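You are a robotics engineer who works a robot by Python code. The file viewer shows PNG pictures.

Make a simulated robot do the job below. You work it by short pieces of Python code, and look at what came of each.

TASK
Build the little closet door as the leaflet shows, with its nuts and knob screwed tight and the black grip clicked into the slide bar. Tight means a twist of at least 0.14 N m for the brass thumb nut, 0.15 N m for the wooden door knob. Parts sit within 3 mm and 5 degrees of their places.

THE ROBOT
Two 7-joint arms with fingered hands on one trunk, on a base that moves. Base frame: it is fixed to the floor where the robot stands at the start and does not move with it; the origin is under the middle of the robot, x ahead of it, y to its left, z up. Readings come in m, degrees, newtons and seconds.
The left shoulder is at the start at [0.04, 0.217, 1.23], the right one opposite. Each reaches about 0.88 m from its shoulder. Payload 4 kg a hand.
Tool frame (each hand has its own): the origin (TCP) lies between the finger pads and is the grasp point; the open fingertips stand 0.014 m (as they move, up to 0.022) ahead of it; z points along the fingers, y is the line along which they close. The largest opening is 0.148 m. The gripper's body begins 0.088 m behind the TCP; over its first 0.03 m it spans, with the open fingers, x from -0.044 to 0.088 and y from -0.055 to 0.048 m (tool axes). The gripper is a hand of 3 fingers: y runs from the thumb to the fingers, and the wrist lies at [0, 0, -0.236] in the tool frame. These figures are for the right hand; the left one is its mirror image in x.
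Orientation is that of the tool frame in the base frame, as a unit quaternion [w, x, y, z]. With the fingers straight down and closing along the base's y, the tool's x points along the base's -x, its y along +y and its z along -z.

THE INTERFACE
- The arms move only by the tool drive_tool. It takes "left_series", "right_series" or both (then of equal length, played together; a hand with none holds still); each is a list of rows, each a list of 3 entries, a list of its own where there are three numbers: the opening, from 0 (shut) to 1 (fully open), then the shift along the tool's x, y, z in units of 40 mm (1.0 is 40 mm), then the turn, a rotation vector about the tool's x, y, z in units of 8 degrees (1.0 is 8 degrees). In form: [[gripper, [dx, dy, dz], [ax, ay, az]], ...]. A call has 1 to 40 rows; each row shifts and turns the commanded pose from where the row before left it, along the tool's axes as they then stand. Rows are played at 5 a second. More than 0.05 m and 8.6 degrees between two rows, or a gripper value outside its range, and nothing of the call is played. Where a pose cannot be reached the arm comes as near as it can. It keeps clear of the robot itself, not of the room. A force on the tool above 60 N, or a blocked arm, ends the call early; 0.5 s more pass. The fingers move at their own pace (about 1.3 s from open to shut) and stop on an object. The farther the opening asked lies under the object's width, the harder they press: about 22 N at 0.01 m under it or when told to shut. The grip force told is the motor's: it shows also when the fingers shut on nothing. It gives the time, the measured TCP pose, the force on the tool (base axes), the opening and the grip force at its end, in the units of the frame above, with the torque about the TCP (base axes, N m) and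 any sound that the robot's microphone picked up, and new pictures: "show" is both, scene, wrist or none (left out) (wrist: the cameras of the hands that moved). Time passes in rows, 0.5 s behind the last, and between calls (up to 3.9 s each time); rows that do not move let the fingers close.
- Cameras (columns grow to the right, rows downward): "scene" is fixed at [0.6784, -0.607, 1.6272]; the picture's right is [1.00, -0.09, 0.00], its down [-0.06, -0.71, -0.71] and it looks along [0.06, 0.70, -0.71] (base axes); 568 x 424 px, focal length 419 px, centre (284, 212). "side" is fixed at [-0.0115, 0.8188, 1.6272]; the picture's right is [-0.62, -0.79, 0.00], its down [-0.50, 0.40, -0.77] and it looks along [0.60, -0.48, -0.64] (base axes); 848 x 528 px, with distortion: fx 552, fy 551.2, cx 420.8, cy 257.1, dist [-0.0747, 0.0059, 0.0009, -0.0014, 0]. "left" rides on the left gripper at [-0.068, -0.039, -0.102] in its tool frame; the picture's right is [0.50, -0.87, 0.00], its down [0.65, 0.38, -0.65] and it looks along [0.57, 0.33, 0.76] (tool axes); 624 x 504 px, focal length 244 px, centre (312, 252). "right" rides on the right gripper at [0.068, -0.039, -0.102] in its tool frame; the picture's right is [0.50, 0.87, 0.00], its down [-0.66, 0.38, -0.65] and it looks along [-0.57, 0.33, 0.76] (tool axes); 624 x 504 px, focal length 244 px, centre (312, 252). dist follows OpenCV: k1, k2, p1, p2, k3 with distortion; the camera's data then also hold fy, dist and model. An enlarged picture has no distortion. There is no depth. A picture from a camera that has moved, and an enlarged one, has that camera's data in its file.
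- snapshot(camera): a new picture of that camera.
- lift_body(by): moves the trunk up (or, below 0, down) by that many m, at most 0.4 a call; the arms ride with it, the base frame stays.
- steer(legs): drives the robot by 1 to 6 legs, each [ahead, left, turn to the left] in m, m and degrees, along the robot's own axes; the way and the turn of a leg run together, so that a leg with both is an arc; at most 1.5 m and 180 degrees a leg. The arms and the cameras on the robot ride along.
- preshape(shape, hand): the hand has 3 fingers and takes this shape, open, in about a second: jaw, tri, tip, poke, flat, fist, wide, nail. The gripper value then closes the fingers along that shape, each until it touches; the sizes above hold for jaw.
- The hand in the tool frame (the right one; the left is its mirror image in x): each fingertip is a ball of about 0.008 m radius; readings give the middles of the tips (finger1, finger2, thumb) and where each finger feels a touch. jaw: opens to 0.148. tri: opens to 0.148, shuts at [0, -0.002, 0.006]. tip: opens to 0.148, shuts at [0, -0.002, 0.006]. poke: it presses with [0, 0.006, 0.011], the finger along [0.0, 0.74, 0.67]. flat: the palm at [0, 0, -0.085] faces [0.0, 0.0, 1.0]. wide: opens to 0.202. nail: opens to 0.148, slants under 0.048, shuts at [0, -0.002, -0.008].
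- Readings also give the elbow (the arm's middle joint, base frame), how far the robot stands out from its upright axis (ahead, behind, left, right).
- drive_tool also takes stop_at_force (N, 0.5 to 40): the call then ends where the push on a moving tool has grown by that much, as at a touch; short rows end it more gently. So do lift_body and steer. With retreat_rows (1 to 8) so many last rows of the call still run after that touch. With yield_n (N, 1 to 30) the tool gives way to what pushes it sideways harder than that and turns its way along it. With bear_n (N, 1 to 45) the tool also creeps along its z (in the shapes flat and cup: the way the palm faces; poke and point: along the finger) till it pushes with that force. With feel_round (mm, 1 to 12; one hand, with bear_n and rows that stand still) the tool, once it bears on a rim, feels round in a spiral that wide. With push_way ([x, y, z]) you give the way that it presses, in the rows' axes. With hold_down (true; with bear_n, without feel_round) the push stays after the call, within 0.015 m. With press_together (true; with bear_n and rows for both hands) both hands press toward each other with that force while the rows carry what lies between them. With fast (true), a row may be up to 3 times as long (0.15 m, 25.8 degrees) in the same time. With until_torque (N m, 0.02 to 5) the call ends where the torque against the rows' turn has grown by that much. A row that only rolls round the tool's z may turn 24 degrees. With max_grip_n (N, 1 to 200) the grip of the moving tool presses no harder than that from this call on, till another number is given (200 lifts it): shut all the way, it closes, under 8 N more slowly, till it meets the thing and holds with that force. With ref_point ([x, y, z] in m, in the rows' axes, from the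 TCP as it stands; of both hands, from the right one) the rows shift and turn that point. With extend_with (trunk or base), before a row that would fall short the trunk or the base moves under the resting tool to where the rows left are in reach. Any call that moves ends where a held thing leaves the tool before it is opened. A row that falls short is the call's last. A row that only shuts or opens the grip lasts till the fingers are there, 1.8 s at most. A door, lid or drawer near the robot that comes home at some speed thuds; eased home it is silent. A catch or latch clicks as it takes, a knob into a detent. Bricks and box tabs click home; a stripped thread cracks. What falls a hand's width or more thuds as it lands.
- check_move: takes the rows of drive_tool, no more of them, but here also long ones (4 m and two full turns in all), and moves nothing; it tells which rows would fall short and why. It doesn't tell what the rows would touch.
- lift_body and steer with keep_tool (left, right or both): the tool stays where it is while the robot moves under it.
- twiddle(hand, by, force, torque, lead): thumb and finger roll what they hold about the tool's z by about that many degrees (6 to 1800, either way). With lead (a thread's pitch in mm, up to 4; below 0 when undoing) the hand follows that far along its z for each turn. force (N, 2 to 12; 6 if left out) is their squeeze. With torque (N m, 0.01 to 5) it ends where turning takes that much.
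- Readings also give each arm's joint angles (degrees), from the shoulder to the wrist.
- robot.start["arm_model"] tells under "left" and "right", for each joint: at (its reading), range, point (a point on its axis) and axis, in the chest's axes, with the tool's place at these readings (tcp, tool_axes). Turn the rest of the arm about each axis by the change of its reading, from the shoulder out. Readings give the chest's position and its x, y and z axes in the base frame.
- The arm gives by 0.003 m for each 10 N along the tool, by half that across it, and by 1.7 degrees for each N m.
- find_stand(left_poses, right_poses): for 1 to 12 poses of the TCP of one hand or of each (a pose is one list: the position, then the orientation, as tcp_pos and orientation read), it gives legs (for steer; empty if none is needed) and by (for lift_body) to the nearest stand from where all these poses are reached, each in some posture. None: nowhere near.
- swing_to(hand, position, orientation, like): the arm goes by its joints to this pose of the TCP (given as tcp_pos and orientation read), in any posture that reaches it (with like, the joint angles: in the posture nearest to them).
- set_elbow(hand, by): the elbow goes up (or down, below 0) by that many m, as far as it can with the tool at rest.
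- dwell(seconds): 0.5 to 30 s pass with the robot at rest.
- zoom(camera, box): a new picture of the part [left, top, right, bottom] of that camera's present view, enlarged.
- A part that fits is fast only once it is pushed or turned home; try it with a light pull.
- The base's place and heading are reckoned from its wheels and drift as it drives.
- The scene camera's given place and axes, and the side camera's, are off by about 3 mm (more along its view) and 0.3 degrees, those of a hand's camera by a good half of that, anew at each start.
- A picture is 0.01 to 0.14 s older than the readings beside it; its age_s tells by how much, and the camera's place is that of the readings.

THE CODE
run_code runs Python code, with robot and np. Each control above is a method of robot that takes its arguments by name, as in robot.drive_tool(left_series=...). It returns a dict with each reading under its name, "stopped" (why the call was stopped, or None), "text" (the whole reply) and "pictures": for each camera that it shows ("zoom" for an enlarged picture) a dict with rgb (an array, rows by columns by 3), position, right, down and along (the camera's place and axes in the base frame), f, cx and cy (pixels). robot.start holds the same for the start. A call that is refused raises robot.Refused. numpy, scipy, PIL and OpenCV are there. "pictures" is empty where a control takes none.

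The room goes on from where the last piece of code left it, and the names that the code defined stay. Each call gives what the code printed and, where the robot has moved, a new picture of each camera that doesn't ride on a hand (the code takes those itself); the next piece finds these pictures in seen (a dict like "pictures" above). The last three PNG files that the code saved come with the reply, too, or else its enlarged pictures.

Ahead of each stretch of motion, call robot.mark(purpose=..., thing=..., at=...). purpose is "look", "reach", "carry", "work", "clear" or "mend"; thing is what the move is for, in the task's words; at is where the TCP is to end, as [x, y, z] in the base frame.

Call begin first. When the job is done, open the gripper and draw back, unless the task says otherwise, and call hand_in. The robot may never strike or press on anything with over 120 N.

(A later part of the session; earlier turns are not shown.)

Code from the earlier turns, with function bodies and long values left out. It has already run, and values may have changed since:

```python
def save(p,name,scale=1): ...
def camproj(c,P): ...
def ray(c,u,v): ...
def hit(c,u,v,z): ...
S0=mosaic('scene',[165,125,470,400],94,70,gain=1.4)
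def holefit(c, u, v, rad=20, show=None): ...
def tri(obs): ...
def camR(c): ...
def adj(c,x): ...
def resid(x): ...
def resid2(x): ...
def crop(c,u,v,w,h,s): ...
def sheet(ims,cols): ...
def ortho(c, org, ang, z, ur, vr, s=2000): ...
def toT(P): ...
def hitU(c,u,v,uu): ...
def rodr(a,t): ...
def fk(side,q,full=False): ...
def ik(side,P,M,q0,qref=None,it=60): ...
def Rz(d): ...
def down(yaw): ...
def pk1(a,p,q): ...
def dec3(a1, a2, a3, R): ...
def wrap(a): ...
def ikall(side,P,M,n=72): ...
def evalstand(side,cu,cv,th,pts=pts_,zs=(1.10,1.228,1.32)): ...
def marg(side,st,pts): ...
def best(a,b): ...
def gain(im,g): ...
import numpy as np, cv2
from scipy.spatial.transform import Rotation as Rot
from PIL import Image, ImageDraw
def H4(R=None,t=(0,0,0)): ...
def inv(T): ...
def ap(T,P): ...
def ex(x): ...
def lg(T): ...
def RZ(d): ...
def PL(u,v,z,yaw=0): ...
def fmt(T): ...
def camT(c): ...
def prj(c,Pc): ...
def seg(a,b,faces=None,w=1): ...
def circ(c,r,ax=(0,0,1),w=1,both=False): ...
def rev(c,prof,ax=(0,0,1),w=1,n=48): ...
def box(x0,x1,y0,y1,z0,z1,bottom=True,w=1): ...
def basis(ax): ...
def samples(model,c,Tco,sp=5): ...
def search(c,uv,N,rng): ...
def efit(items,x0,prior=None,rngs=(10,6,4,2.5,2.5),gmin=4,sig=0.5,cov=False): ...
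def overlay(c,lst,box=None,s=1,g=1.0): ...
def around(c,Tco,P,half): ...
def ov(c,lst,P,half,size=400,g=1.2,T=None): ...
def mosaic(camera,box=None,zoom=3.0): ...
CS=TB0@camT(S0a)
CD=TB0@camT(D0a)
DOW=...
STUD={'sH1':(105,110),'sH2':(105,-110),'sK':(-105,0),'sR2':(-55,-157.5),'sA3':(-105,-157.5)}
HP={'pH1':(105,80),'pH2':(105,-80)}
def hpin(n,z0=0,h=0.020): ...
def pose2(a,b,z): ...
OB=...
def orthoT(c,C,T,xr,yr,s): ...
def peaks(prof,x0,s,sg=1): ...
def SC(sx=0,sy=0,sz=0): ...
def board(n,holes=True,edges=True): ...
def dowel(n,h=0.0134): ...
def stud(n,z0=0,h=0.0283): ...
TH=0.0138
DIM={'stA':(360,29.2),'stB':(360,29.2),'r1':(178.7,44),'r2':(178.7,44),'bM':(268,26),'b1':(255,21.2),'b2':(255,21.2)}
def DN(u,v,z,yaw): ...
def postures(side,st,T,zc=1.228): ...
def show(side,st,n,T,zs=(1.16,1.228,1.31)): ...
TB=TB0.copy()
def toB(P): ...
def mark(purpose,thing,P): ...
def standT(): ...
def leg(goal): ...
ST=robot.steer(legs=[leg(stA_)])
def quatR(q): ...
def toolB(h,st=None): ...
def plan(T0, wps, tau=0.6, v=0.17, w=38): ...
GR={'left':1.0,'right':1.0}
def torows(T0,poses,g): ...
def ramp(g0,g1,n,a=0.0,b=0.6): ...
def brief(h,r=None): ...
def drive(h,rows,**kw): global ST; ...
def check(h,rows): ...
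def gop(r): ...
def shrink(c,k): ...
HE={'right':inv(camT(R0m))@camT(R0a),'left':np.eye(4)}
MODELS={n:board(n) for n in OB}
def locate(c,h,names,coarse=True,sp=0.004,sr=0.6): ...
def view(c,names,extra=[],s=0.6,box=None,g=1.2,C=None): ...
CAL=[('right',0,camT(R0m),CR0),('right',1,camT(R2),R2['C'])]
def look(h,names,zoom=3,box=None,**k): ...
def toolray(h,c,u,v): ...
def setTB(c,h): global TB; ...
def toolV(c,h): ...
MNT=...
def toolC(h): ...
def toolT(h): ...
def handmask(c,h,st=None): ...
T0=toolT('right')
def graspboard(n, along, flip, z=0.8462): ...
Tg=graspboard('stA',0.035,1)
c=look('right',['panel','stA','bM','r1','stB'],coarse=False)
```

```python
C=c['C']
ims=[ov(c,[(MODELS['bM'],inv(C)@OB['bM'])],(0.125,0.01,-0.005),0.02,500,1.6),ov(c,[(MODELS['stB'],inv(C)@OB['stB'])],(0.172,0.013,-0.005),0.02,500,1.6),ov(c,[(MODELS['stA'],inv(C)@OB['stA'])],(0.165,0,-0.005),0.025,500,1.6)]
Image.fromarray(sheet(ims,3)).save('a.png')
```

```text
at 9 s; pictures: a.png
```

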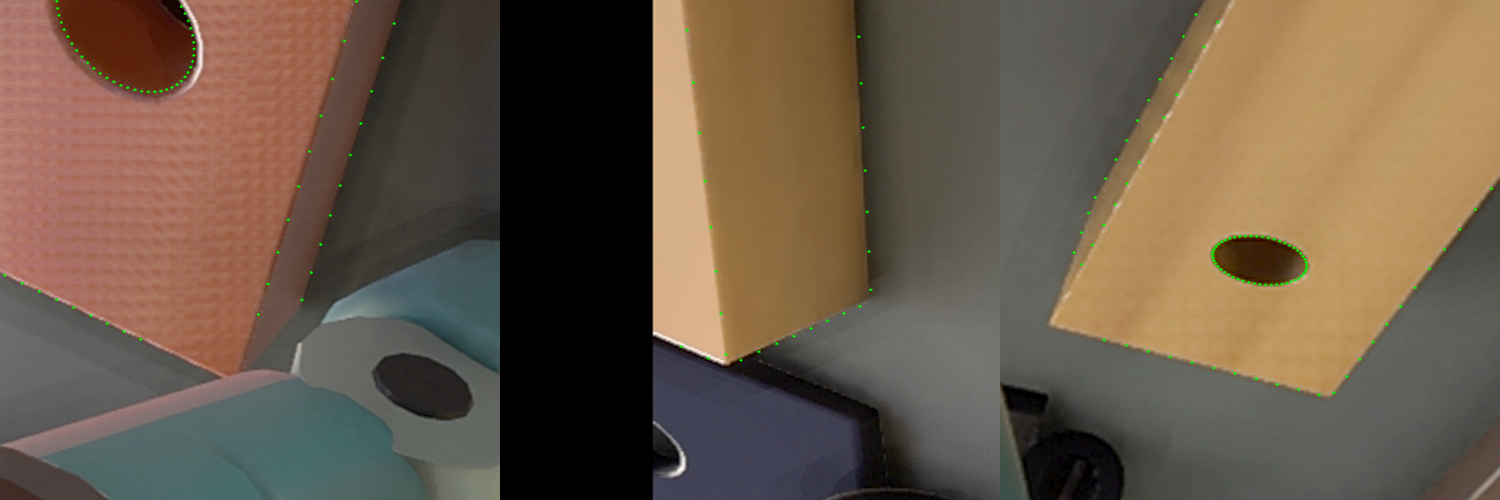

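```python
HE['right']=inv(MNT['right'])@PL(0,0,-0.002)@MNT['right']@HE['right']; setTB(c,'right')
T0=toolT('right'); print(fmt(T0))
mark('reach','stile with three holes',T0[:3,3]+[0,0,0.0015])
drive('right',[[gop(0.036),[0,0,-0.0015/0.04],[0,0,0]],[0.0,[0,0,0],[0,0,0]]]); print(ST['right_fingertips'])
c=look('right',['panel','bM','r1','stB'],coarse=False); print(fmt(toolV(c,'right')))
def fitobj(c,n,T0,sp=0.003,sr=2,model=None,coarse=True,rng=(12,8,5,3),extra=[]):
    model=model or MODELS[n]; x=np.zeros(6); sp=np.broadcast_to(sp,3); sr=np.broadcast_to(sr,3)
    pri=lambda x: np.r_[x[:3]/sp,x[3:]/np.radians(sr)]
    cs=[c]+extra
    for k_,rn in ([(3,rng)] if coarse else [])+[(1,(6,4,2.5,2.5))]:
        x,info=efit([((shrink(q,k_) if k_>1 else q),model,(lambda x,q=q: inv(q['C'])@T0@ex(x))) for q in cs],x,pri,rn)
    T=T0@ex(x); print(n,fmt(T),'n',info['n'],'inl',info['inl'],'med',info['med'],'sd',np.round(info['sd'][:3]*1000,2),np.round(np.degrees(info['sd'][3:]),2)); return T
T=fitobj(c,'stA',OB['stA']); HELD=inv(toolV(c,'right'))@T; print('in tool',fmt(HELD))
Image.fromarray(view(c,['panel','bM','r1','stB'],[(MODELS['stA'],T)])).save('a.png')
```

```text
TB [-659.06 81.61 -2.45]mm yaw -22.75 ry 0.00 rx 0.00
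[156.71 -98.62 844.66]mm yaw -87.65 ry -0.11 rx -179.91
right t=10.7 stop: None | TCP [ 156.1 -100.   845.8] yaw -177.7 zdir [-0.003  0.001 -1.   ] | F [-0.4 -0.7  0.7] M [ 0.02  0.   -0.01] | gap 0.0372 gf 21.7 | q [79, 57, -100, 91, -121, 84, 41]
    right_touch: [[0.02, 0.0071, 0.0039], [-0.0192, 0.0071, 0.0059], [-0.0003, -0.0213, 0.0064]] || right joints allow a turn about the tool's z of: [140.0, -220.0]
[[0.0208, 0.0138, 0.0047], [-0.0186, 0.0137, 0.0051], [0.0001, -0.0274, 0.0065]]
locate: cam shift [-0.79  0.37 -0.15] rot [ 0.    0.05 -0.08] n 461 inl 0.71 med 0.55 sd [0.06 0.07 0.03] [0.029 0.019 0.013]
[156.85 -98.86 845.44]mm yaw -87.66 ry -0.06 rx 179.98
stA [166.72 -135.05 849.63]mm yaw 92.66 ry 1.82 rx -0.50 n 161 inl 0.67 med 0.4 sd [0.09 0.08 0.25] [0.44 0.07 0.03]
in tool [36.57 -8.38 -4.16]mm yaw 179.68 ry -1.76 rx 179.48
at 11 s; pictures: scene, side, a.png
```

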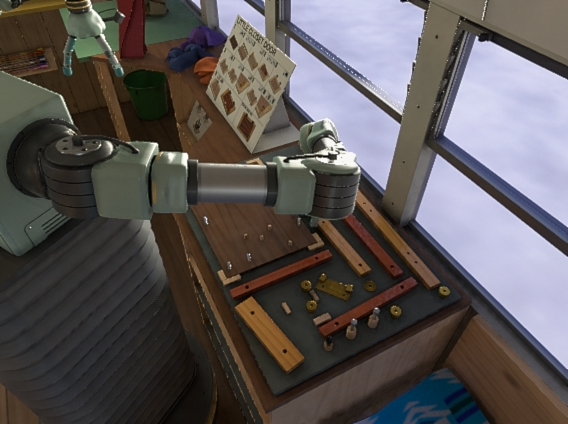

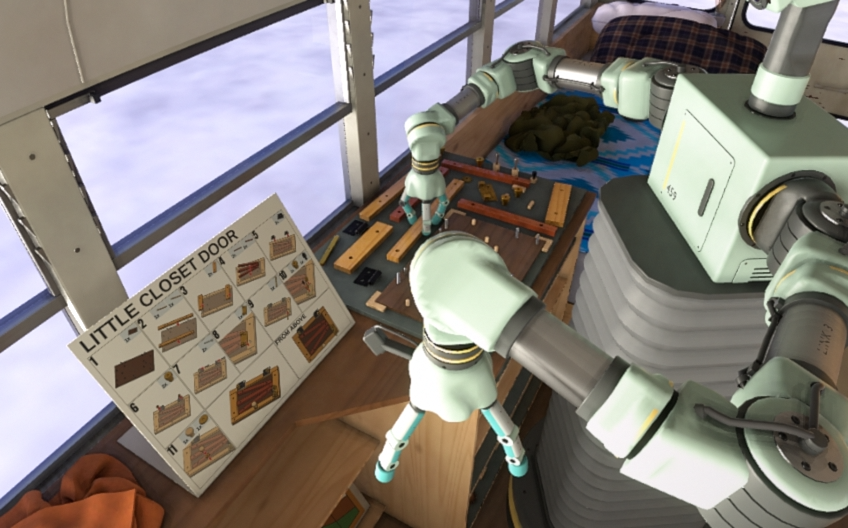

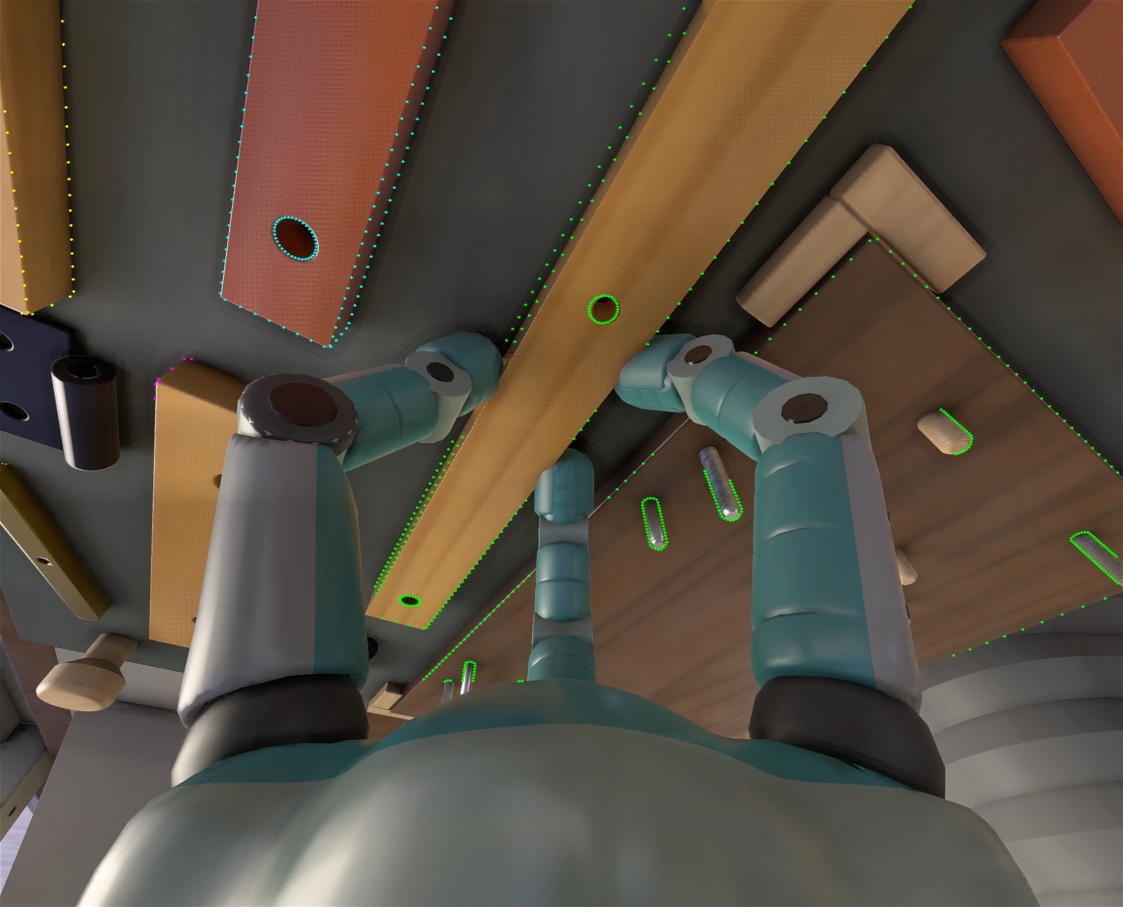

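```python
def up(T,dz): return PL(0,0,dz)@T
def tgt(n):
    return OB['panel']@{'stA':PL(-.105,0,TH,90),'stB':PL(.105,0,TH,90)}[n]
T0=toolT('right'); Tt=tgt('stA')@inv(HELD); print(fmt(Tt))
ps=plan(T0,[(up(T0,0.07),0.09),up(Tt,0.065),(up(Tt,0.040),0.08)]); rows=torows(T0,ps,0.0); print(len(rows))
r=check('right',rows)
if 'every row is in reach' in r['text']:
    mark('carry','stile with three holes',Tt[:3,3]); drive('right',rows)
    c=look('right',['panel']); print(fmt(toolV(c,'right')))
    T=fitobj(c,'stA',toolV(c,'right')@HELD); print('in tool',fmt(inv(toolV(c,'right'))@T))
    Image.fromarray(view(c,['panel'],[(MODELS['stA'],T)])).save('a.png')
```

```text
[-113.50 36.18 849.54]mm yaw -90.34 ry 1.75 rx 179.47
18
check: every row is in reach
right fingertips at the last pose, as now bent (base frame): [[0.516, 0.147, 0.887], [0.501, 0.183, 0.887], [0.545, 0.18, 0.885]]
right t=15.4 stop: None | TCP [-113.4   37.   889.4] yaw 179.6 zdir [-0.006  0.034 -0.999] | F [ 0.  -0.2 -0.2] M [ 0.01 -0.03 -0.01] | gap 0.0328 gf 21.5 | q [79, 36, -99, 135, -140, 101, 101]
    right_touch: [[0.0041, 0.0083, 0.0022], [-0.0042, 0.0077, 0.0029], [-0.0008, -0.0227, 0.005]] || right joints allow a turn about the tool's z of: [100.0, -310.0]
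locate: cam shift [-2.16 -6.94  4.44] rot [-0.01  0.3   0.34] n 111 inl 0.74 med 0.55 sd [0.45 0.84 0.47] [0.212 0.133 0.077]
[-115.97 30.49 895.08]mm yaw -89.93 ry 1.86 rx 179.21
stA [-107.61 -5.66 897.34]mm yaw 90.00 ry -1.21 rx 0.83 n 180 inl 0.68 med 0.49 sd [0.13 0.1  0.35] [0.62 0.1  0.04]
in tool [36.07 -8.27 -3.54]mm yaw -179.91 ry -0.65 rx -179.96
at 15 s; pictures: scene, side, a.png
```

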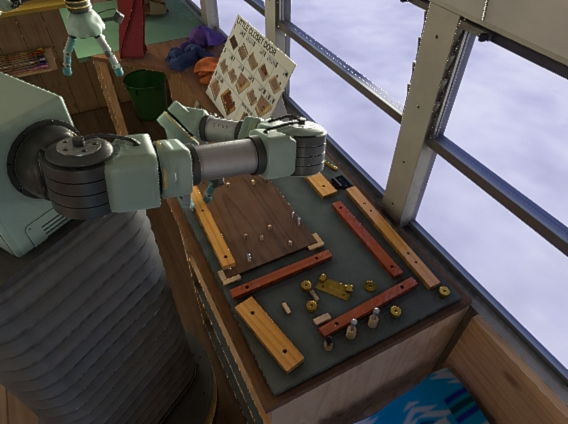

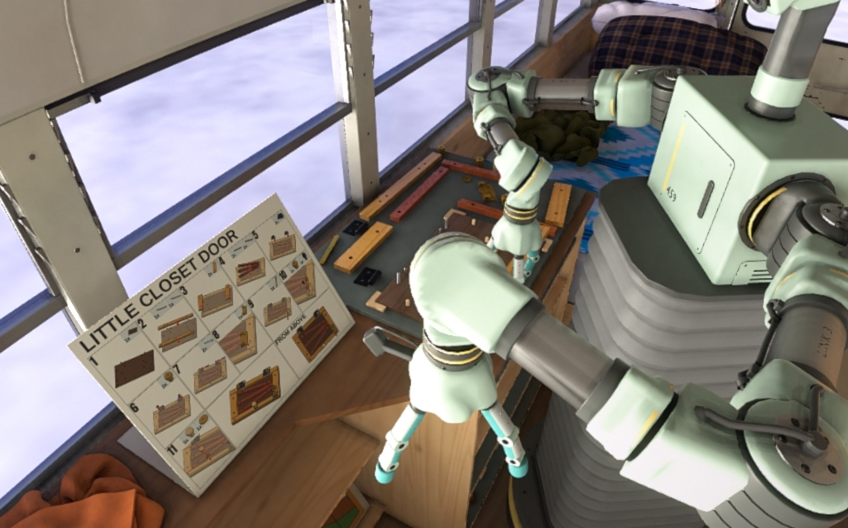

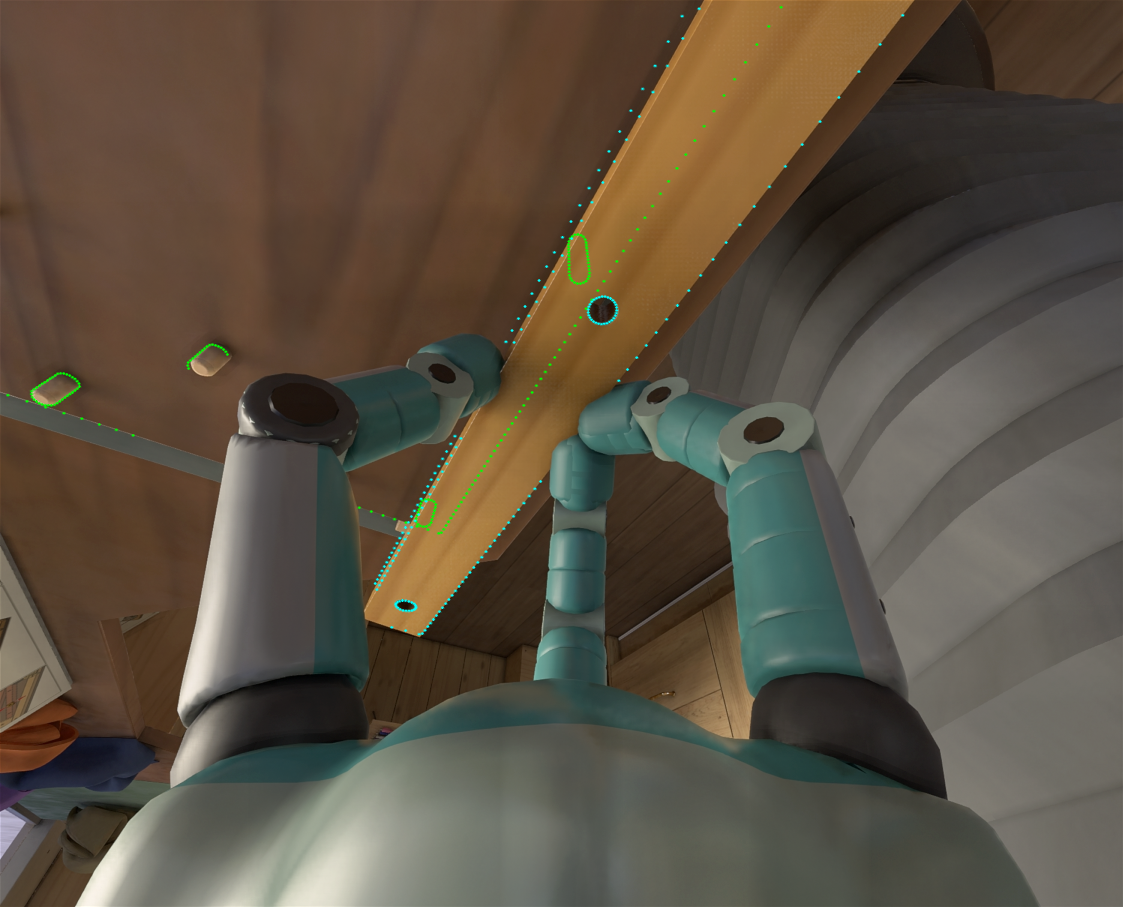

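```python
CAL.pop(); CAL.pop()
def fixed(cam,P,half,zoom=6):
    C={'scene':CS,'side':CD}[cam]; P=np.atleast_2d(P); Pc=ap(inv(C),P)
    if cam=='scene': uv=Pc[:,:2]/Pc[:,2:]*419+[284,212]; f=419
    else: uv=cv2.projectPoints(Pc,np.zeros(3),np.zeros(3),np.array([[552,0,420.8],[0,551.2,257.1],[0,0,1.]]),np.array([-0.0747,0.0059,0.0009,-0.0014,0]))[0][:,0]; f=552
    h=half*f/Pc[:,2].min(); q=mosaic(cam,[*(uv.min(0)-h),*(uv.max(0)+h)],zoom); q['C']=C; return q
c['C']=TB@camT(c)@HE['right']
s=fixed('scene',[(-.105,-.18,.88),(-.105,.18,.88)],0.04)
T1=toolV(c,'right')@inv(toolV(c,'right'))@toolT('right')@H4(Rot.from_euler('ZYX',[180,-0.65,180],degrees=True).as_matrix(),(0.036,-0.0083,-0.0035))
for roll in (-14,-7,0):
    T=fitobj(c,'stA',T1@ex([0,0,0,np.radians(roll),0,0]),sr=(8,2,2),extra=[s])
Image.fromarray(view(s,['panel'],[(MODELS['stA'],T)],s=1.3)).save('a.png')
```

```text
stA [-106.58 3.52 887.85]mm yaw 89.05 ry -2.63 rx 3.89 n 404 inl 0.92 med 0.23 sd [0.05 0.03 0.05] [0.18 0.02 0.01]
stA [-106.58 3.52 887.85]mm yaw 89.05 ry -2.63 rx 3.90 n 404 inl 0.92 med 0.23 sd [0.05 0.02 0.05] [0.18 0.02 0.01]
stA [-106.58 3.52 887.85]mm yaw 89.05 ry -2.63 rx 3.90 n 404 inl 0.92 med 0.23 sd [0.05 0.02 0.06] [0.18 0.02 0.01]
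at 15 s; pictures: a.png
```

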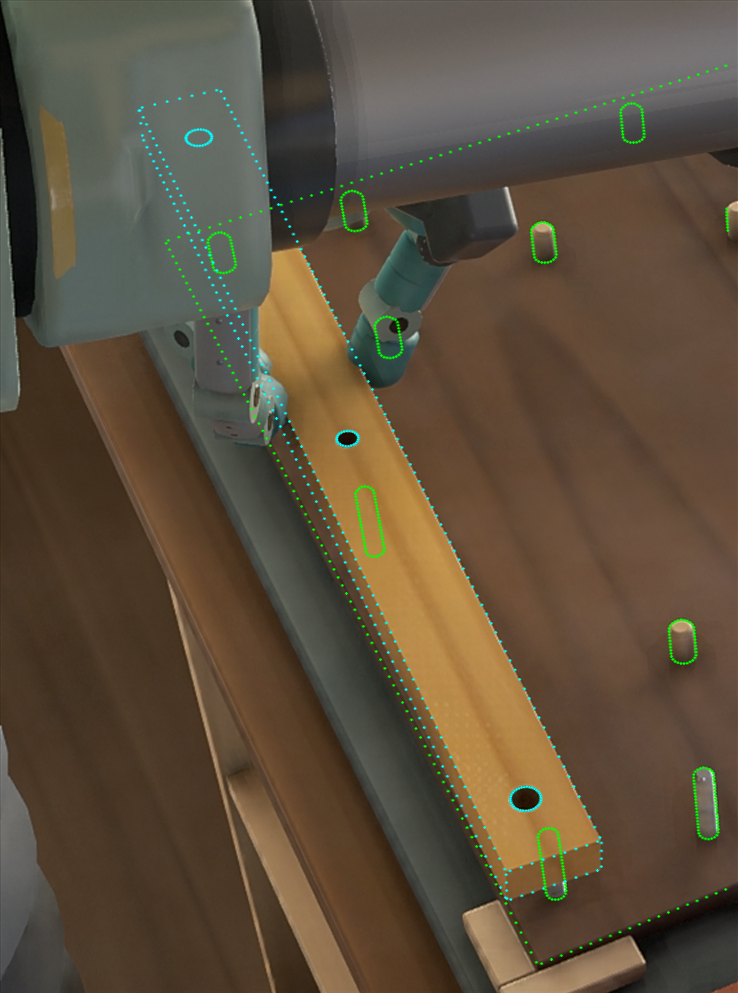

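```python
def hullpts(model):
    P=[]
    for p in model:
        if p[0]=='seg': P+= [p[1],p[2]]
        elif p[0]=='rev':
            e1,e2,e3=basis(p[3]); t=np.linspace(0,6.283,16)[:,None]
            for r,h in p[2]: P+=list(p[1]+h*e3+r*(np.cos(t)*e1+np.sin(t)*e2))
    return np.array(P)
def addmask(c,lst,C):
    d=dict(c); m=c['mask'].astype(np.uint8) if 'mask' in c else np.zeros(c['rgb'].shape[:2],np.uint8); mm=np.zeros_like(m)
    for model,T in lst:
        V=ap(inv(C)@T,hullpts(model)); t=np.linspace(0,1,12)[:,None,None,None]; V=V[::max(1,len(V)//40)]; V=(V[None,:,None]*t+V[None,None]*(1-t)).reshape(-1,3); V=V[V[:,2]>0.01]
        if len(V)>2: cv2.fillConvexPoly(mm,cv2.convexHull(np.clip(prj(c,V),-20000,20000).astype(np.int32)),1)
    d['mask']=(m|cv2.dilate(mm,np.ones((13,13),np.uint8)))>0; return d
def joint(c,h,names,n,T0,extra=[],sp=0.003,sr=3,cp=0.0007,cr=0.12,rng=(12,8,5,3),model=None):
    model=model or MODELS[n]; C0=TB@camT(c)@HE[h]; x=np.zeros(12); sp=np.broadcast_to(sp,3); sr=np.broadcast_to(sr,3)
    pri=lambda x: np.r_[x[:3]/sp,x[3:6]/np.radians(sr),x[6:9]/cp,x[9:]/np.radians(cr)]
    for k_,rn in ([(3,rng)] if rng else [])+[(1,(6,4,2.5,2.5))]:
        cm=addmask(c,[(model,T0@ex(x[:6]))],C0@ex(x[6:])); sh=lambda q: shrink(q,k_) if k_>1 else q
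        cms=sh(cm)
        it=[(sh(c),model,lambda x: inv(C0@ex(x[6:]))@T0@ex(x[:6]))]
        it+=[(cms,MODELS[m],(lambda x,m=m: inv(C0@ex(x[6:]))@OB[m])) for m in names]
        it+=[(sh(q),model,(lambda x,q=q: inv(q['C'])@T0@ex(x[:6]))) for q in extra]
        x,info=efit(it,x,pri,rn if k_==1 else rn)
    c['C']=C0@ex(x[6:]); T=T0@ex(x[:6])
    print(n,fmt(T),'n',info['n'],'inl',info['inl'],'med',info['med'],'sd',np.round(info['sd'][:3]*1000,2),np.round(np.degrees(info['sd'][3:6]),2),'| cam shift',np.round((c['C'][:3,3]-C0[:3,3])*1000,2),np.round(np.degrees(C0[:3,:3]@x[9:]),2))
    return T
T=joint(c,'right',['panel'],'stA',T,[s])
def err(T,Tt,pts):
    for p in pts: print('   at',p,'off',np.round((ap(T,p)-ap(Tt,p))*1000,2))
Tt=tgt('stA'); err(T,Tt,[(-.1575,0,-TH),(0,0,-TH),(.1575,0,-TH)])
T0=toolV(c,'right'); HELD=inv(T0)@T; print(fmt(HELD))
Tg=up(Tt,0.0325)@inv(HELD)
mark('carry','stile with three holes',(Tt@inv(HELD))[:3,3])
drive('right',torows(T0,plan(T0,[(Tg,0.02)],tau=0.4,w=8),0.0)); print(ST['right_fingertips'])
c=look('right',None); s=fixed('scene',[(-.105,-.18,.88),(-.105,.18,.88)],0.04)
T=joint(c,'right',['panel'],'stA',up(Tt,0.0325),[s]); err(T,Tt,[(-.1575,0,-TH),(0,0,-TH),(.1575,0,-TH)]); print(fmt(inv(toolV(c,'right'))@T))
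```

```text
stA [-106.76 2.70 888.49]mm yaw 89.02 ry -2.41 rx 4.85 n 503 inl 0.9 med 0.13 sd [0.27 0.11 0.34] [0.17 0.04 0.02] | cam shift [-0.46 -0.    0.1 ] [-0.12  0.06 -0.07]
   at (-0.1575, 0, -0.0138) off [-5.31  4.01 29.43]
   at (0, 0, -0.0138) off [-2.61  3.85 36.05]
   at (0.1575, 0, -0.0138) off [ 0.08  3.68 42.68]
[34.83 -6.77 0.83]mm yaw -179.36 ry 0.67 rx -175.72
right t=16.8 stop: None | TCP [-112.4   34.9  883.8] yaw -179.5 zdir [ 0.077 -0.011 -0.997] | F [-0.1 -0.1 -0.9] M [ 0.02 -0.01 -0.02] | gap 0.0326 gf 22.1 | q [80, 32, -103, 135, -145, 105, 103]
    right_touch: [[0.0034, 0.0076, 0.003], [-0.0041, 0.0076, 0.003], [-0.0001, -0.0222, 0.0044]] || right joints allow a turn about the tool's z of: [90.0, -310.0]
[[0.006, 0.0119, 0.0004], [-0.0066, 0.012, 0.0002], [0.0001, -0.0274, 0.0065]]
stA [-104.67 -0.24 882.51]mm yaw 89.99 ry -1.98 rx 0.15 n 524 inl 0.87 med 0.17 sd [0.15 0.06 0.2 ] [0.17 0.04 0.02] | cam shift [ 0.88 -0.06  1.24] [ 0.04  0.27 -0.12]
   at (-0.1575, 0, -0.0138) off [ 0.57  0.88 24.57]
   at (0, 0, -0.0138) off [ 0.59  0.78 30.02]
   at (0.1575, 0, -0.0138) off [ 0.62  0.69 35.47]
[34.70 -6.88 2.04]mm yaw -179.53 ry 2.59 rx -175.65
at 17 s; pictures: scene, side, 241_zoom.png, 242_zoom.png, 243_zoom.png
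```

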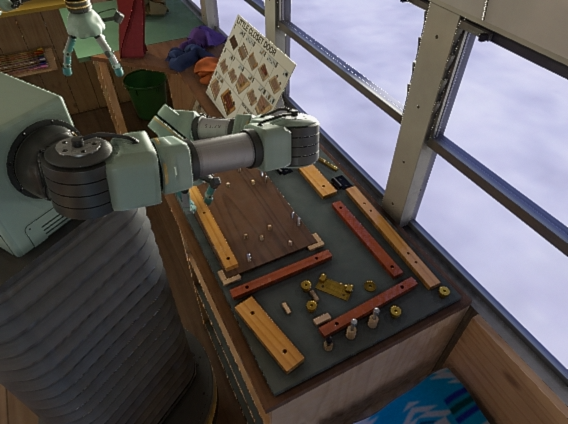

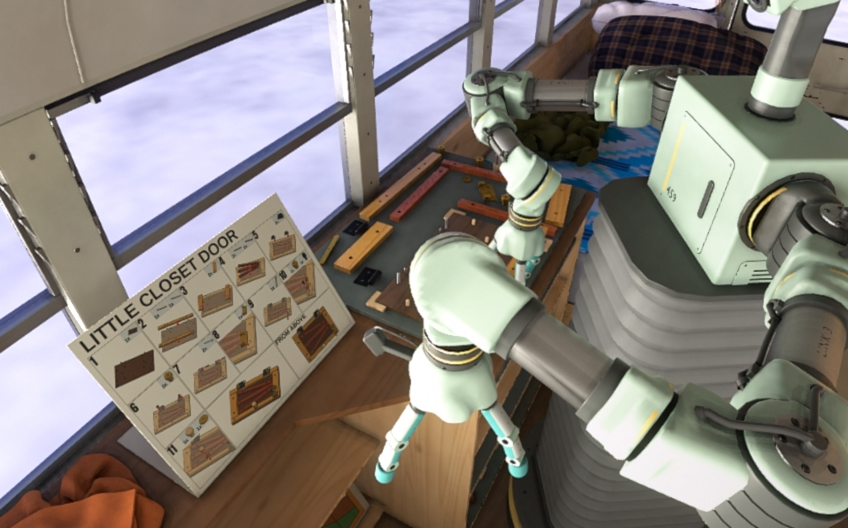

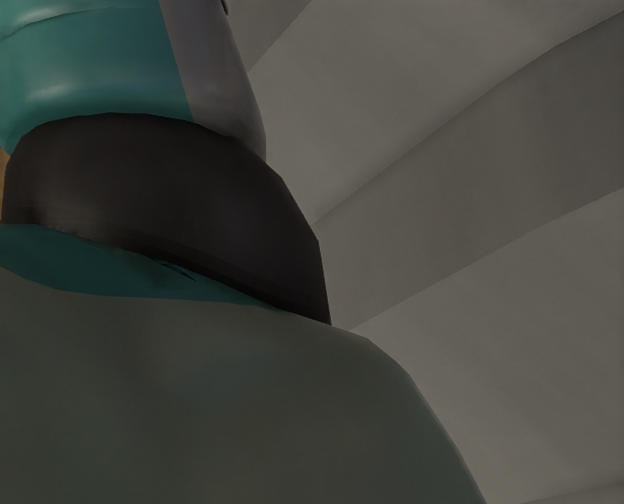

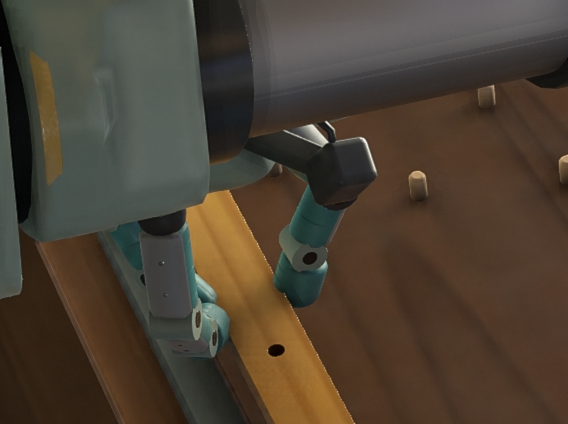

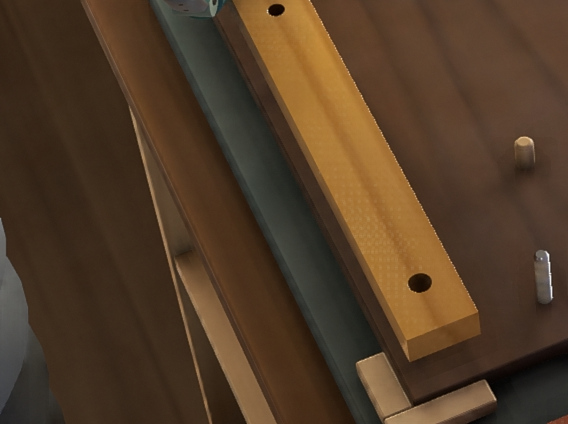

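```python
def nopic():
    Image.fromarray(np.zeros((8,8,3),np.uint8)).save('z.png')
T0=toolV(c,'right'); HELD=inv(T0)@T
Tover=Tt@ex([0,0,0,0,np.radians(0.4),0])
T1=up(Tover,0.0295)@inv(HELD); T2=up(Tover,-0.002)@inv(HELD)
ps=plan(T0,[(T1,0.01),(T2,0.022)],tau=0.2,w=6)
drive('right',torows(T0,ps,0.0),stop_at_force=8); print(ST['right_fingertips'])
c=look('right',None); s=fixed('scene',[(-.105,-.18,.86),(-.105,.18,.86)],0.04)
T=joint(c,'right',['panel'],'stA',toolT('right')@HELD,[s]); err(T,Tt,[(-.1575,0,-TH),(0,0,-TH),(.1575,0,-TH)]); print(fmt(inv(toolV(c,'right'))@T))
Image.fromarray(view(s,['panel'],[(MODELS['stA'],T)],s=1.0)).save('a.png')
```

```text
right t=19.4 stop: None | TCP [-114.2   34.2  851.5] yaw -179.4 zdir [ 0.078 -0.051 -0.996] | F [-0.1 -0.4  6.2] M [-0.01  0.01 -0.02] | gap 0.0328 gf 21.8 | q [77, 30, -106, 132, -148, 105, 103]
    right_touch: [[0.0041, 0.0085, 0.0033], [-0.0043, 0.0082, 0.0022], [0.0, -0.0228, 0.0054]] || right joints allow a turn about the tool's z of: [90.0, -310.0]
[[0.006, 0.0119, 0.0004], [-0.0066, 0.012, 0.0002], [0.0001, -0.0274, 0.0065]]
stA [-105.53 0.29 851.97]mm yaw 90.07 ry -0.12 rx -0.05 n 476 inl 0.91 med 0.12 sd [0.21 0.08 0.25] [0.17 0.04 0.02] | cam shift [-0.46 -0.91  0.44] [0.16 0.02 0.01]
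   at (-0.1575, 0, -0.0138) off [-0.04  0.87 -0.86]
   at (0, 0, -0.0138) off [-0.22  0.87 -0.53]
   at (0.1575, 0, -0.0138) off [-0.4   0.87 -0.2 ]
[34.26 -6.97 2.34]mm yaw -179.46 ry 2.99 rx -175.46
at 19 s; pictures: scene, side, a.png
```

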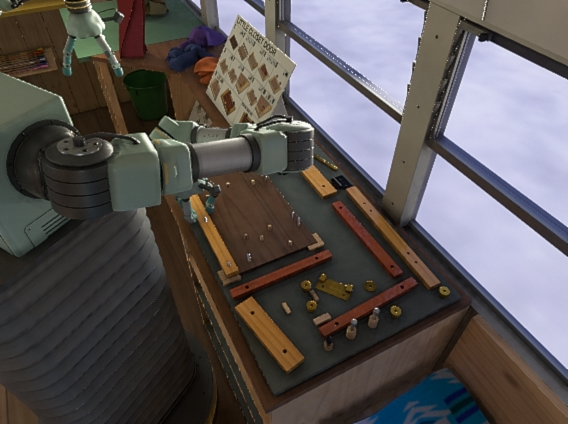

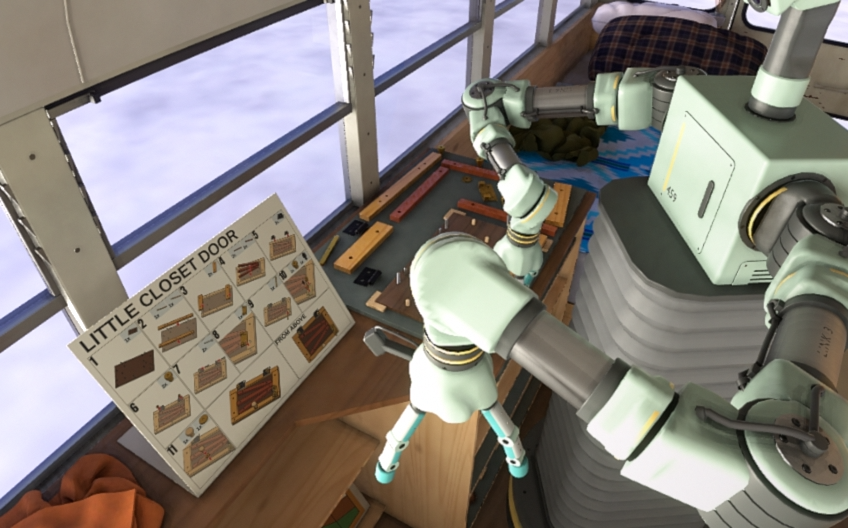

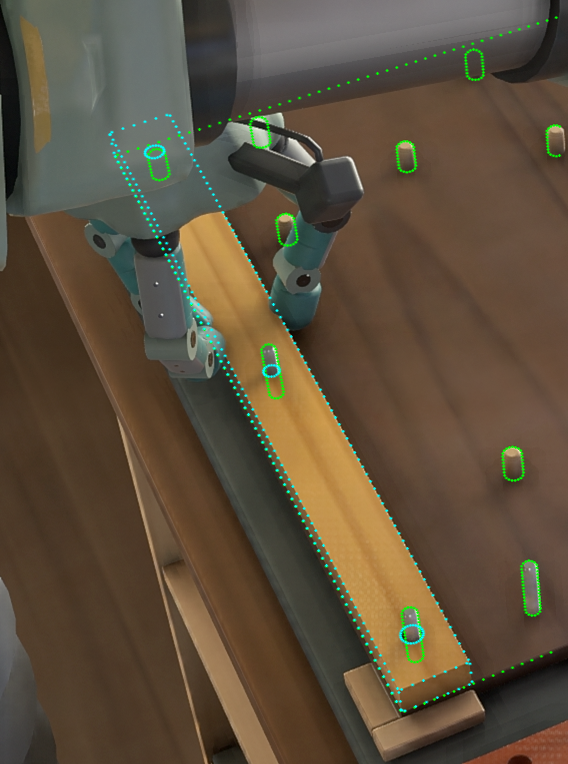

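```python
OB['stA']=T.copy()
def hitT(c,C,u,v,ax,val):
    d=C[:3,:3]@np.array([(u-c['cx'])/c['f'],(v-c['cy'])/c['f'],1]); return C[:3,3]+d*(val-C[ax,3])/d[ax]
for uv in [(1422,615),(1470,604),(1478,585),(1497,563),(1585,120),(1600,72),(1487,585)]: print(uv,np.round(hitT(S0,CS,*uv,1,-0.2214)*1000))
def graspboard(n,along,flip,z=0.8457):
    W=DIM[n][1]/1e3; r=(W+0.014)/1.5
    R=np.diag([-1.,1,-1]) if flip>0 else np.diag([1.,-1,-1])
    return OB[n]@H4(R,(along,flip*r/4,z-OB[n][2,3]))
Tg=graspboard('stB',-0.018,1); print(fmt(Tg),Tg[:3,1])
T0=toolT('right')
ps=plan(T0,[(up(T0,0.06),0.09),up(Tg,0.06),(up(Tg,0.035),0.09)]); rows=torows(T0,ps,gop(0.042)); print(len(rows)); r=check('right',rows)
r=check('right',rows+[[0.4,[0,0,0.035/0.04],[0,0,0]]]); nopic()
```

```text
(1422, 615) [ 349. -221.  820.]
(1470, 604) [ 377. -221.  813.]
(1478, 585) [ 378. -221.  825.]
(1497, 563) [ 386. -221.  835.]
(1585, 120) [ 357. -221. 1080.]
(1600, 72) [ 357. -221. 1101.]
(1487, 585) [ 384. -221.  822.]
[287.21 -252.47 845.70]mm yaw -92.01 ry 0.00 rx -180.00 [-0.9994  0.0351  0.    ]
23
check: every row is in reach
right fingertips at the last pose, as now bent (base frame): [[0.993, 0.046, 0.88], [0.989, 0.058, 0.88], [1.027, 0.066, 0.874]]
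check: every row is in reach
right fingertips at the last pose, as now bent (base frame): [[0.993, 0.046, 0.845], [0.988, 0.058, 0.845], [1.027, 0.066, 0.839]]
at 19 s; pictures: scene, side, z.png
```

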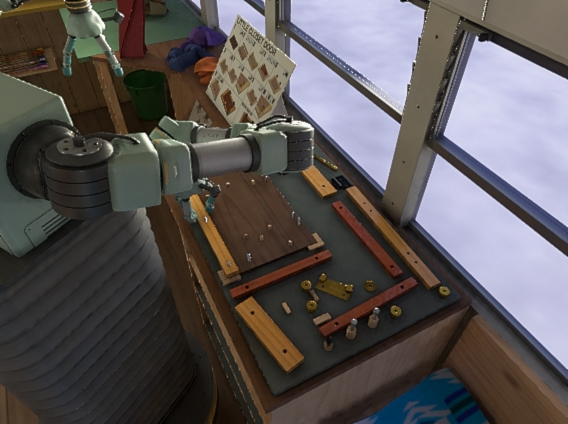

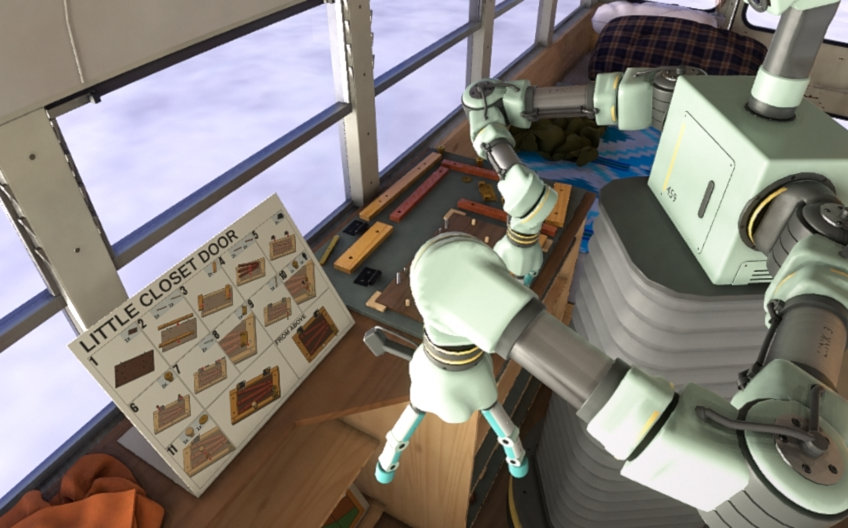

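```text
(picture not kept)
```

```python
def still(g,n=1): return [[float(g),[0,0,0],[0,0,0]]]*n
def sh(T,du=0,dv=0,dz=0): return PL(du,dv,dz)@T
T0=toolT('right')
mark('clear','stile with three holes',T0[:3,3]+[0,0,0.0])
drive('right',still(gop(0.040)))
mark('reach','stile with four holes',Tg[:3,3])
T0=toolT('right')
ps=plan(T0,[(up(T0,0.06),0.09),sh(Tg,-0.07,0,0.065),(up(Tg,0.035),0.10)])
drive('right',torows(T0,ps,gop(0.040)))
c=look('right',['panel','stB','bM','r1'],cp:=3); print(fmt(toolV(c,'right')))
Image.fromarray(view(c,['panel','stB','bM','r1'],s=0.45)).save('a.png')
```

```text
right t=21.9 stop: None | TCP [-114.2   34.6  851.5] yaw -179.4 zdir [ 0.078 -0.051 -0.996] | F [-1.5 -0.1 -0.2] M [-0.01  0.03 -0.01] | gap 0.0641 gf 0.1 | q [77, 30, -106, 132, -148, 105, 103]
    right_mean force: [0.25, -0.05, 0.33] || right joints allow a turn about the tool's z of: [90.0, -310.0]
right t=27.8 stop: None | TCP [ 285.9 -253.3  877.7] yaw 178.2 zdir [ 0.001  0.006 -1.   ] | F [-0.1  0.4 -0.4] M [ 0.    0.01 -0.01] | gap 0.0646 gf 0.1 | q [82, 58, -100, 50, -108, 87, -1]
    right joints allow a turn about the tool's z of: [170.0, -170.0]
locate: cam shift [ 0.02 -1.68 -0.46] rot [ 0.12  0.02 -0.07] n 702 inl 0.88 med 0.27 sd [0.09 0.09 0.04] [0.023 0.026 0.02 ]
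[286.88 -254.01 878.44]mm yaw -91.93 ry 0.30 rx -179.85
at 28 s; pictures: scene, side, a.png
```

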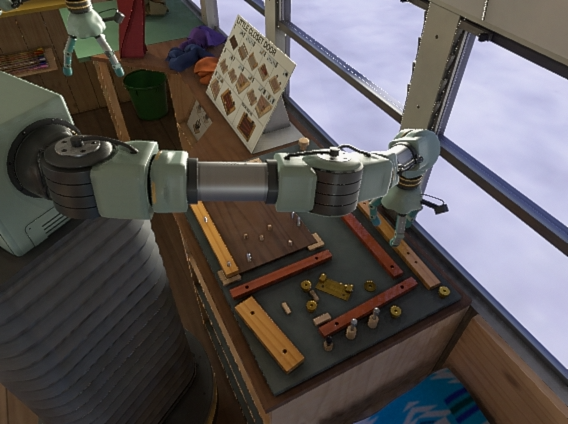

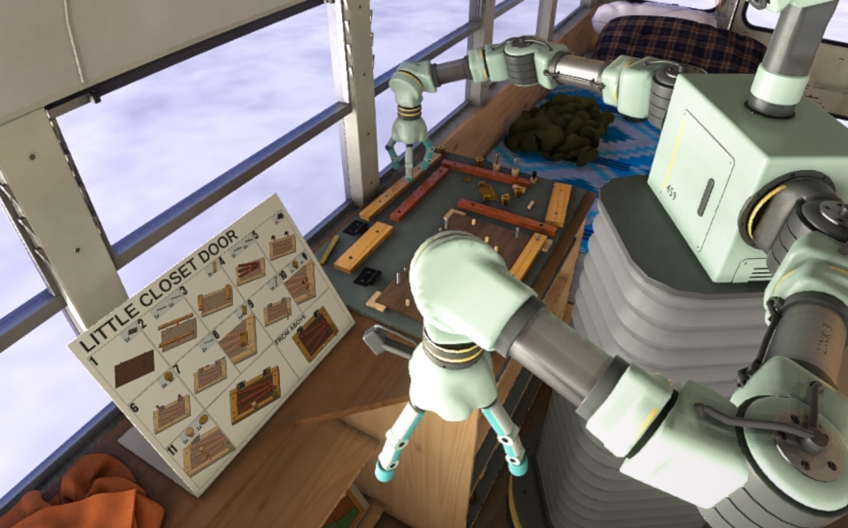

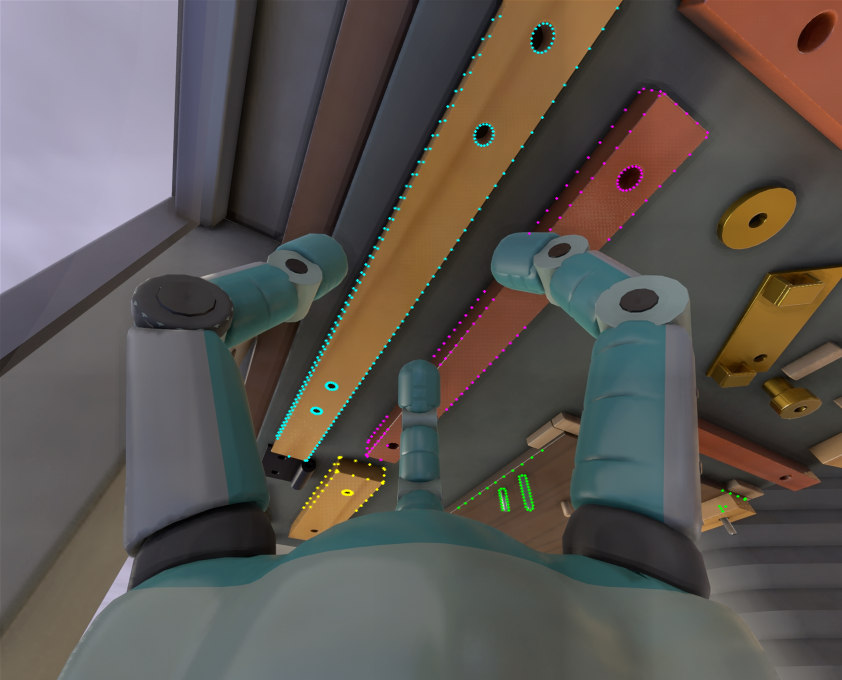

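```python
def scenepic():
    pass
T0=toolV(c,'right')
mark('reach','stile with four holes',Tg[:3,3])
rows=torows(T0,plan(T0,[(Tg,0.06)],tau=0.4),GR['right'])+still(gop(0.0248))
drive('right',rows); print(ST['right_fingertips'])
c=look('right',None); s=fixed('scene',[(.295,-.42,.85),(.295,-.05,.85)],0.03)
T=joint(c,'right',['panel','bM','r1'],'stB',OB['stB'],[s],cp=0.0015); HELD=inv(toolV(c,'right'))@T; print(fmt(toolV(c,'right')),'in tool',fmt(HELD))
nopic()
```

```text
right t=30.5 stop: None | TCP [ 287.9 -253.8  846.3] yaw 178.0 zdir [-0.002 -0.001 -1.   ] | F [-0.7  0.5  0.1] M [ 0.01 -0.    0.02] | gap 0.0356 gf 8.5 | q [77, 55, -99, 46, -106, 84, -2]
    right_touch: [[0.0101, 0.0046, 0.002], [-0.0096, 0.0047, 0.0024], [0.0, -0.0238, 0.0047]] || right joints allow a turn about the tool's z of: [170.0, -170.0]
[[0.0104, 0.0112, 0.0022], [-0.0092, 0.0119, 0.0008], [-0.0001, -0.0273, 0.0058]]
stB [295.68 -234.86 844.45]mm yaw 88.01 ry -0.08 rx 2.71 n 737 inl 0.84 med 0.3 sd [0.03 0.04 0.06] [0.16 0.02 0.02] | cam shift [-0.71 -0.62  1.21] [ 0.06 -0.17 -0.08]
[286.97 -252.71 846.41]mm yaw -91.95 ry -0.12 rx -179.97 in tool [-18.14 -8.09 1.92]mm yaw -179.96 ry 0.20 rx -177.27
at 30 s; pictures: scene, side, z.png
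```

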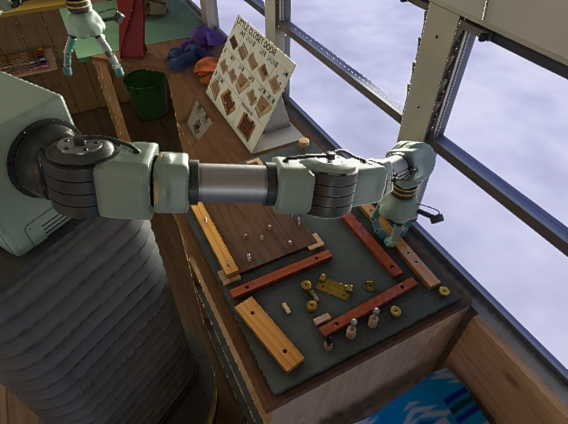

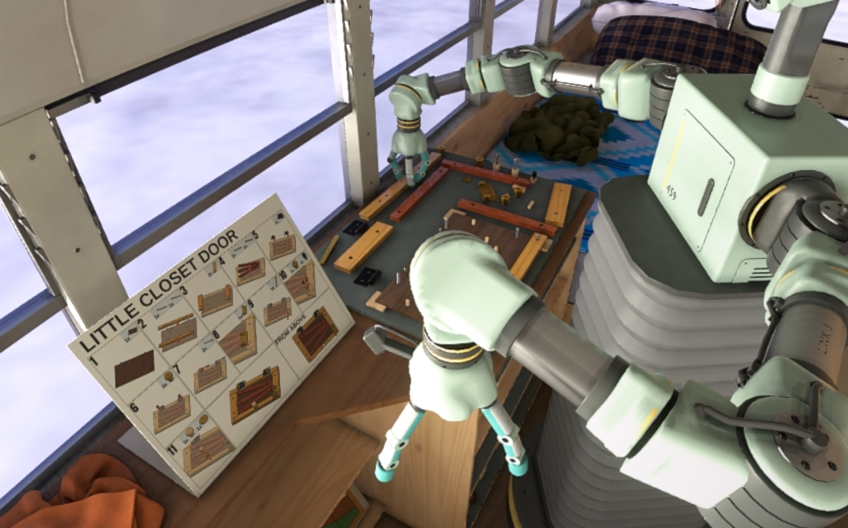

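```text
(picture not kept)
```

```python
OB['panel']=TP=PL(-0.0003,-0.0003,0.8384)
def dowel(n,h=0.0136): return rev((DOW[n][0]/1e3,DOW[n][1]/1e3,0),[(0.004,0),(0.004,h-0.0015),(0.0028,h)])
def stud(n,z0=0,h=0.0284): return rev((STUD[n][0]/1e3,STUD[n][1]/1e3,0),[(0.003,z0),(0.003,h-0.0015),(0.0019,h)])
COV={'dA1','sK','sA3'}
def mkpanel(): 
    MODELS['panel']=[dowel(n) for n in DOW if n not in COV]+[stud(n,z0=TH if n in COV else 0) for n in STUD if n+'x' not in COV]+[hpin(n,z0=TH if n in COV else 0) for n in HP if n+'x' not in COV]+[p for p in box(-.12,.12,-.18,.18,-0.01,0,bottom=False,w=0.3) if not (p[1][0]==p[2][0] and (p[1][0]<0 or 'sH1' in COV))]
mkpanel()
T0=toolV(c,'right'); Tt=tgt('stB'); Tg=Tt@inv(HELD); print(fmt(Tg))
ps=plan(T0,[(sh(T0,-0.004,0,0.03),0.07),(sh(T0,-0.05,0.01,0.065),0.12),up(Tg,0.06),(up(Tg,0.036),0.07)]); rows=torows(T0,ps,GR['right']); print(len(rows))
mark('carry','stile with four holes',Tg[:3,3]); drive('right',rows); print(ST['right_fingertips'])
c=look('right',None); s=fixed('scene',[(.105,-.18,.88),(.105,.18,.88)],0.04); d=fixed('side',[(.105,-.18,.88),(.105,.18,.88)],0.04)
T=joint(c,'right',['panel','stA','bM','r1','b1'],'stB',toolT('right')@HELD,[s,d],cp=0.0015); err(T,Tt,[(-.11,0,-TH),(.11,0,-TH)]); print(fmt(inv(toolV(c,'right'))@T))
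def hcat(ims):
    h=max(i.shape[0] for i in ims); return np.hstack([np.pad(i,((0,h-i.shape[0]),(0,0),(0,0))) for i in ims])
def put(ims,name='a.png'): Image.fromarray(hcat(ims) if isinstance(ims,list) else ims).save(name)
put([view(c,['panel','stA','bM','r1','b1'],[(MODELS['stB'],T)],s=0.45),view(s,['panel'],[(MODELS['stB'],T)],s=0.6),view(d,['panel'],[(MODELS['stB'],T)],s=0.6)])
```

```text
[96.54 -18.43 853.80]mm yaw -89.97 ry -0.20 rx -177.27
18
right t=35.6 stop: None | TCP [ 97.8 -18.7 889.2] yaw -179.9 zdir [ 0.038 -0.003 -0.999] | F [-0.6  0.1 -0.7] M [0.03 0.02 0.  ] | gap 0.0364 gf 8.0 | q [86, 50, -103, 105, -126, 90, 61]
    right_touch: [[0.0127, 0.0067, 0.0027], [-0.0125, 0.0065, 0.003], [0.0005, -0.0217, 0.0058]] || right joints allow a turn about the tool's z of: [140.0, -240.0]
[[0.0128, 0.0131, 0.0028], [-0.0125, 0.0127, 0.003], [0.0005, -0.0269, 0.0058]]
stB [104.13 0.32 886.25]mm yaw 89.83 ry 4.86 rx 1.43 n 1245 inl 0.77 med 0.36 sd [0.02 0.03 0.03] [0.16 0.02 0.01] | cam shift [-0.41  0.1  -0.64] [ 0.14 -0.05  0.02]
   at (-0.11, 0, -0.0138) off [-1.24 -0.16 43.42]
   at (0.11, 0, -0.0138) off [-0.6  -0.95 24.79]
[-18.42 -7.04 3.19]mm yaw 179.97 ry -4.79 rx -176.35
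at 36 s; pictures: scene, side, a.png
```

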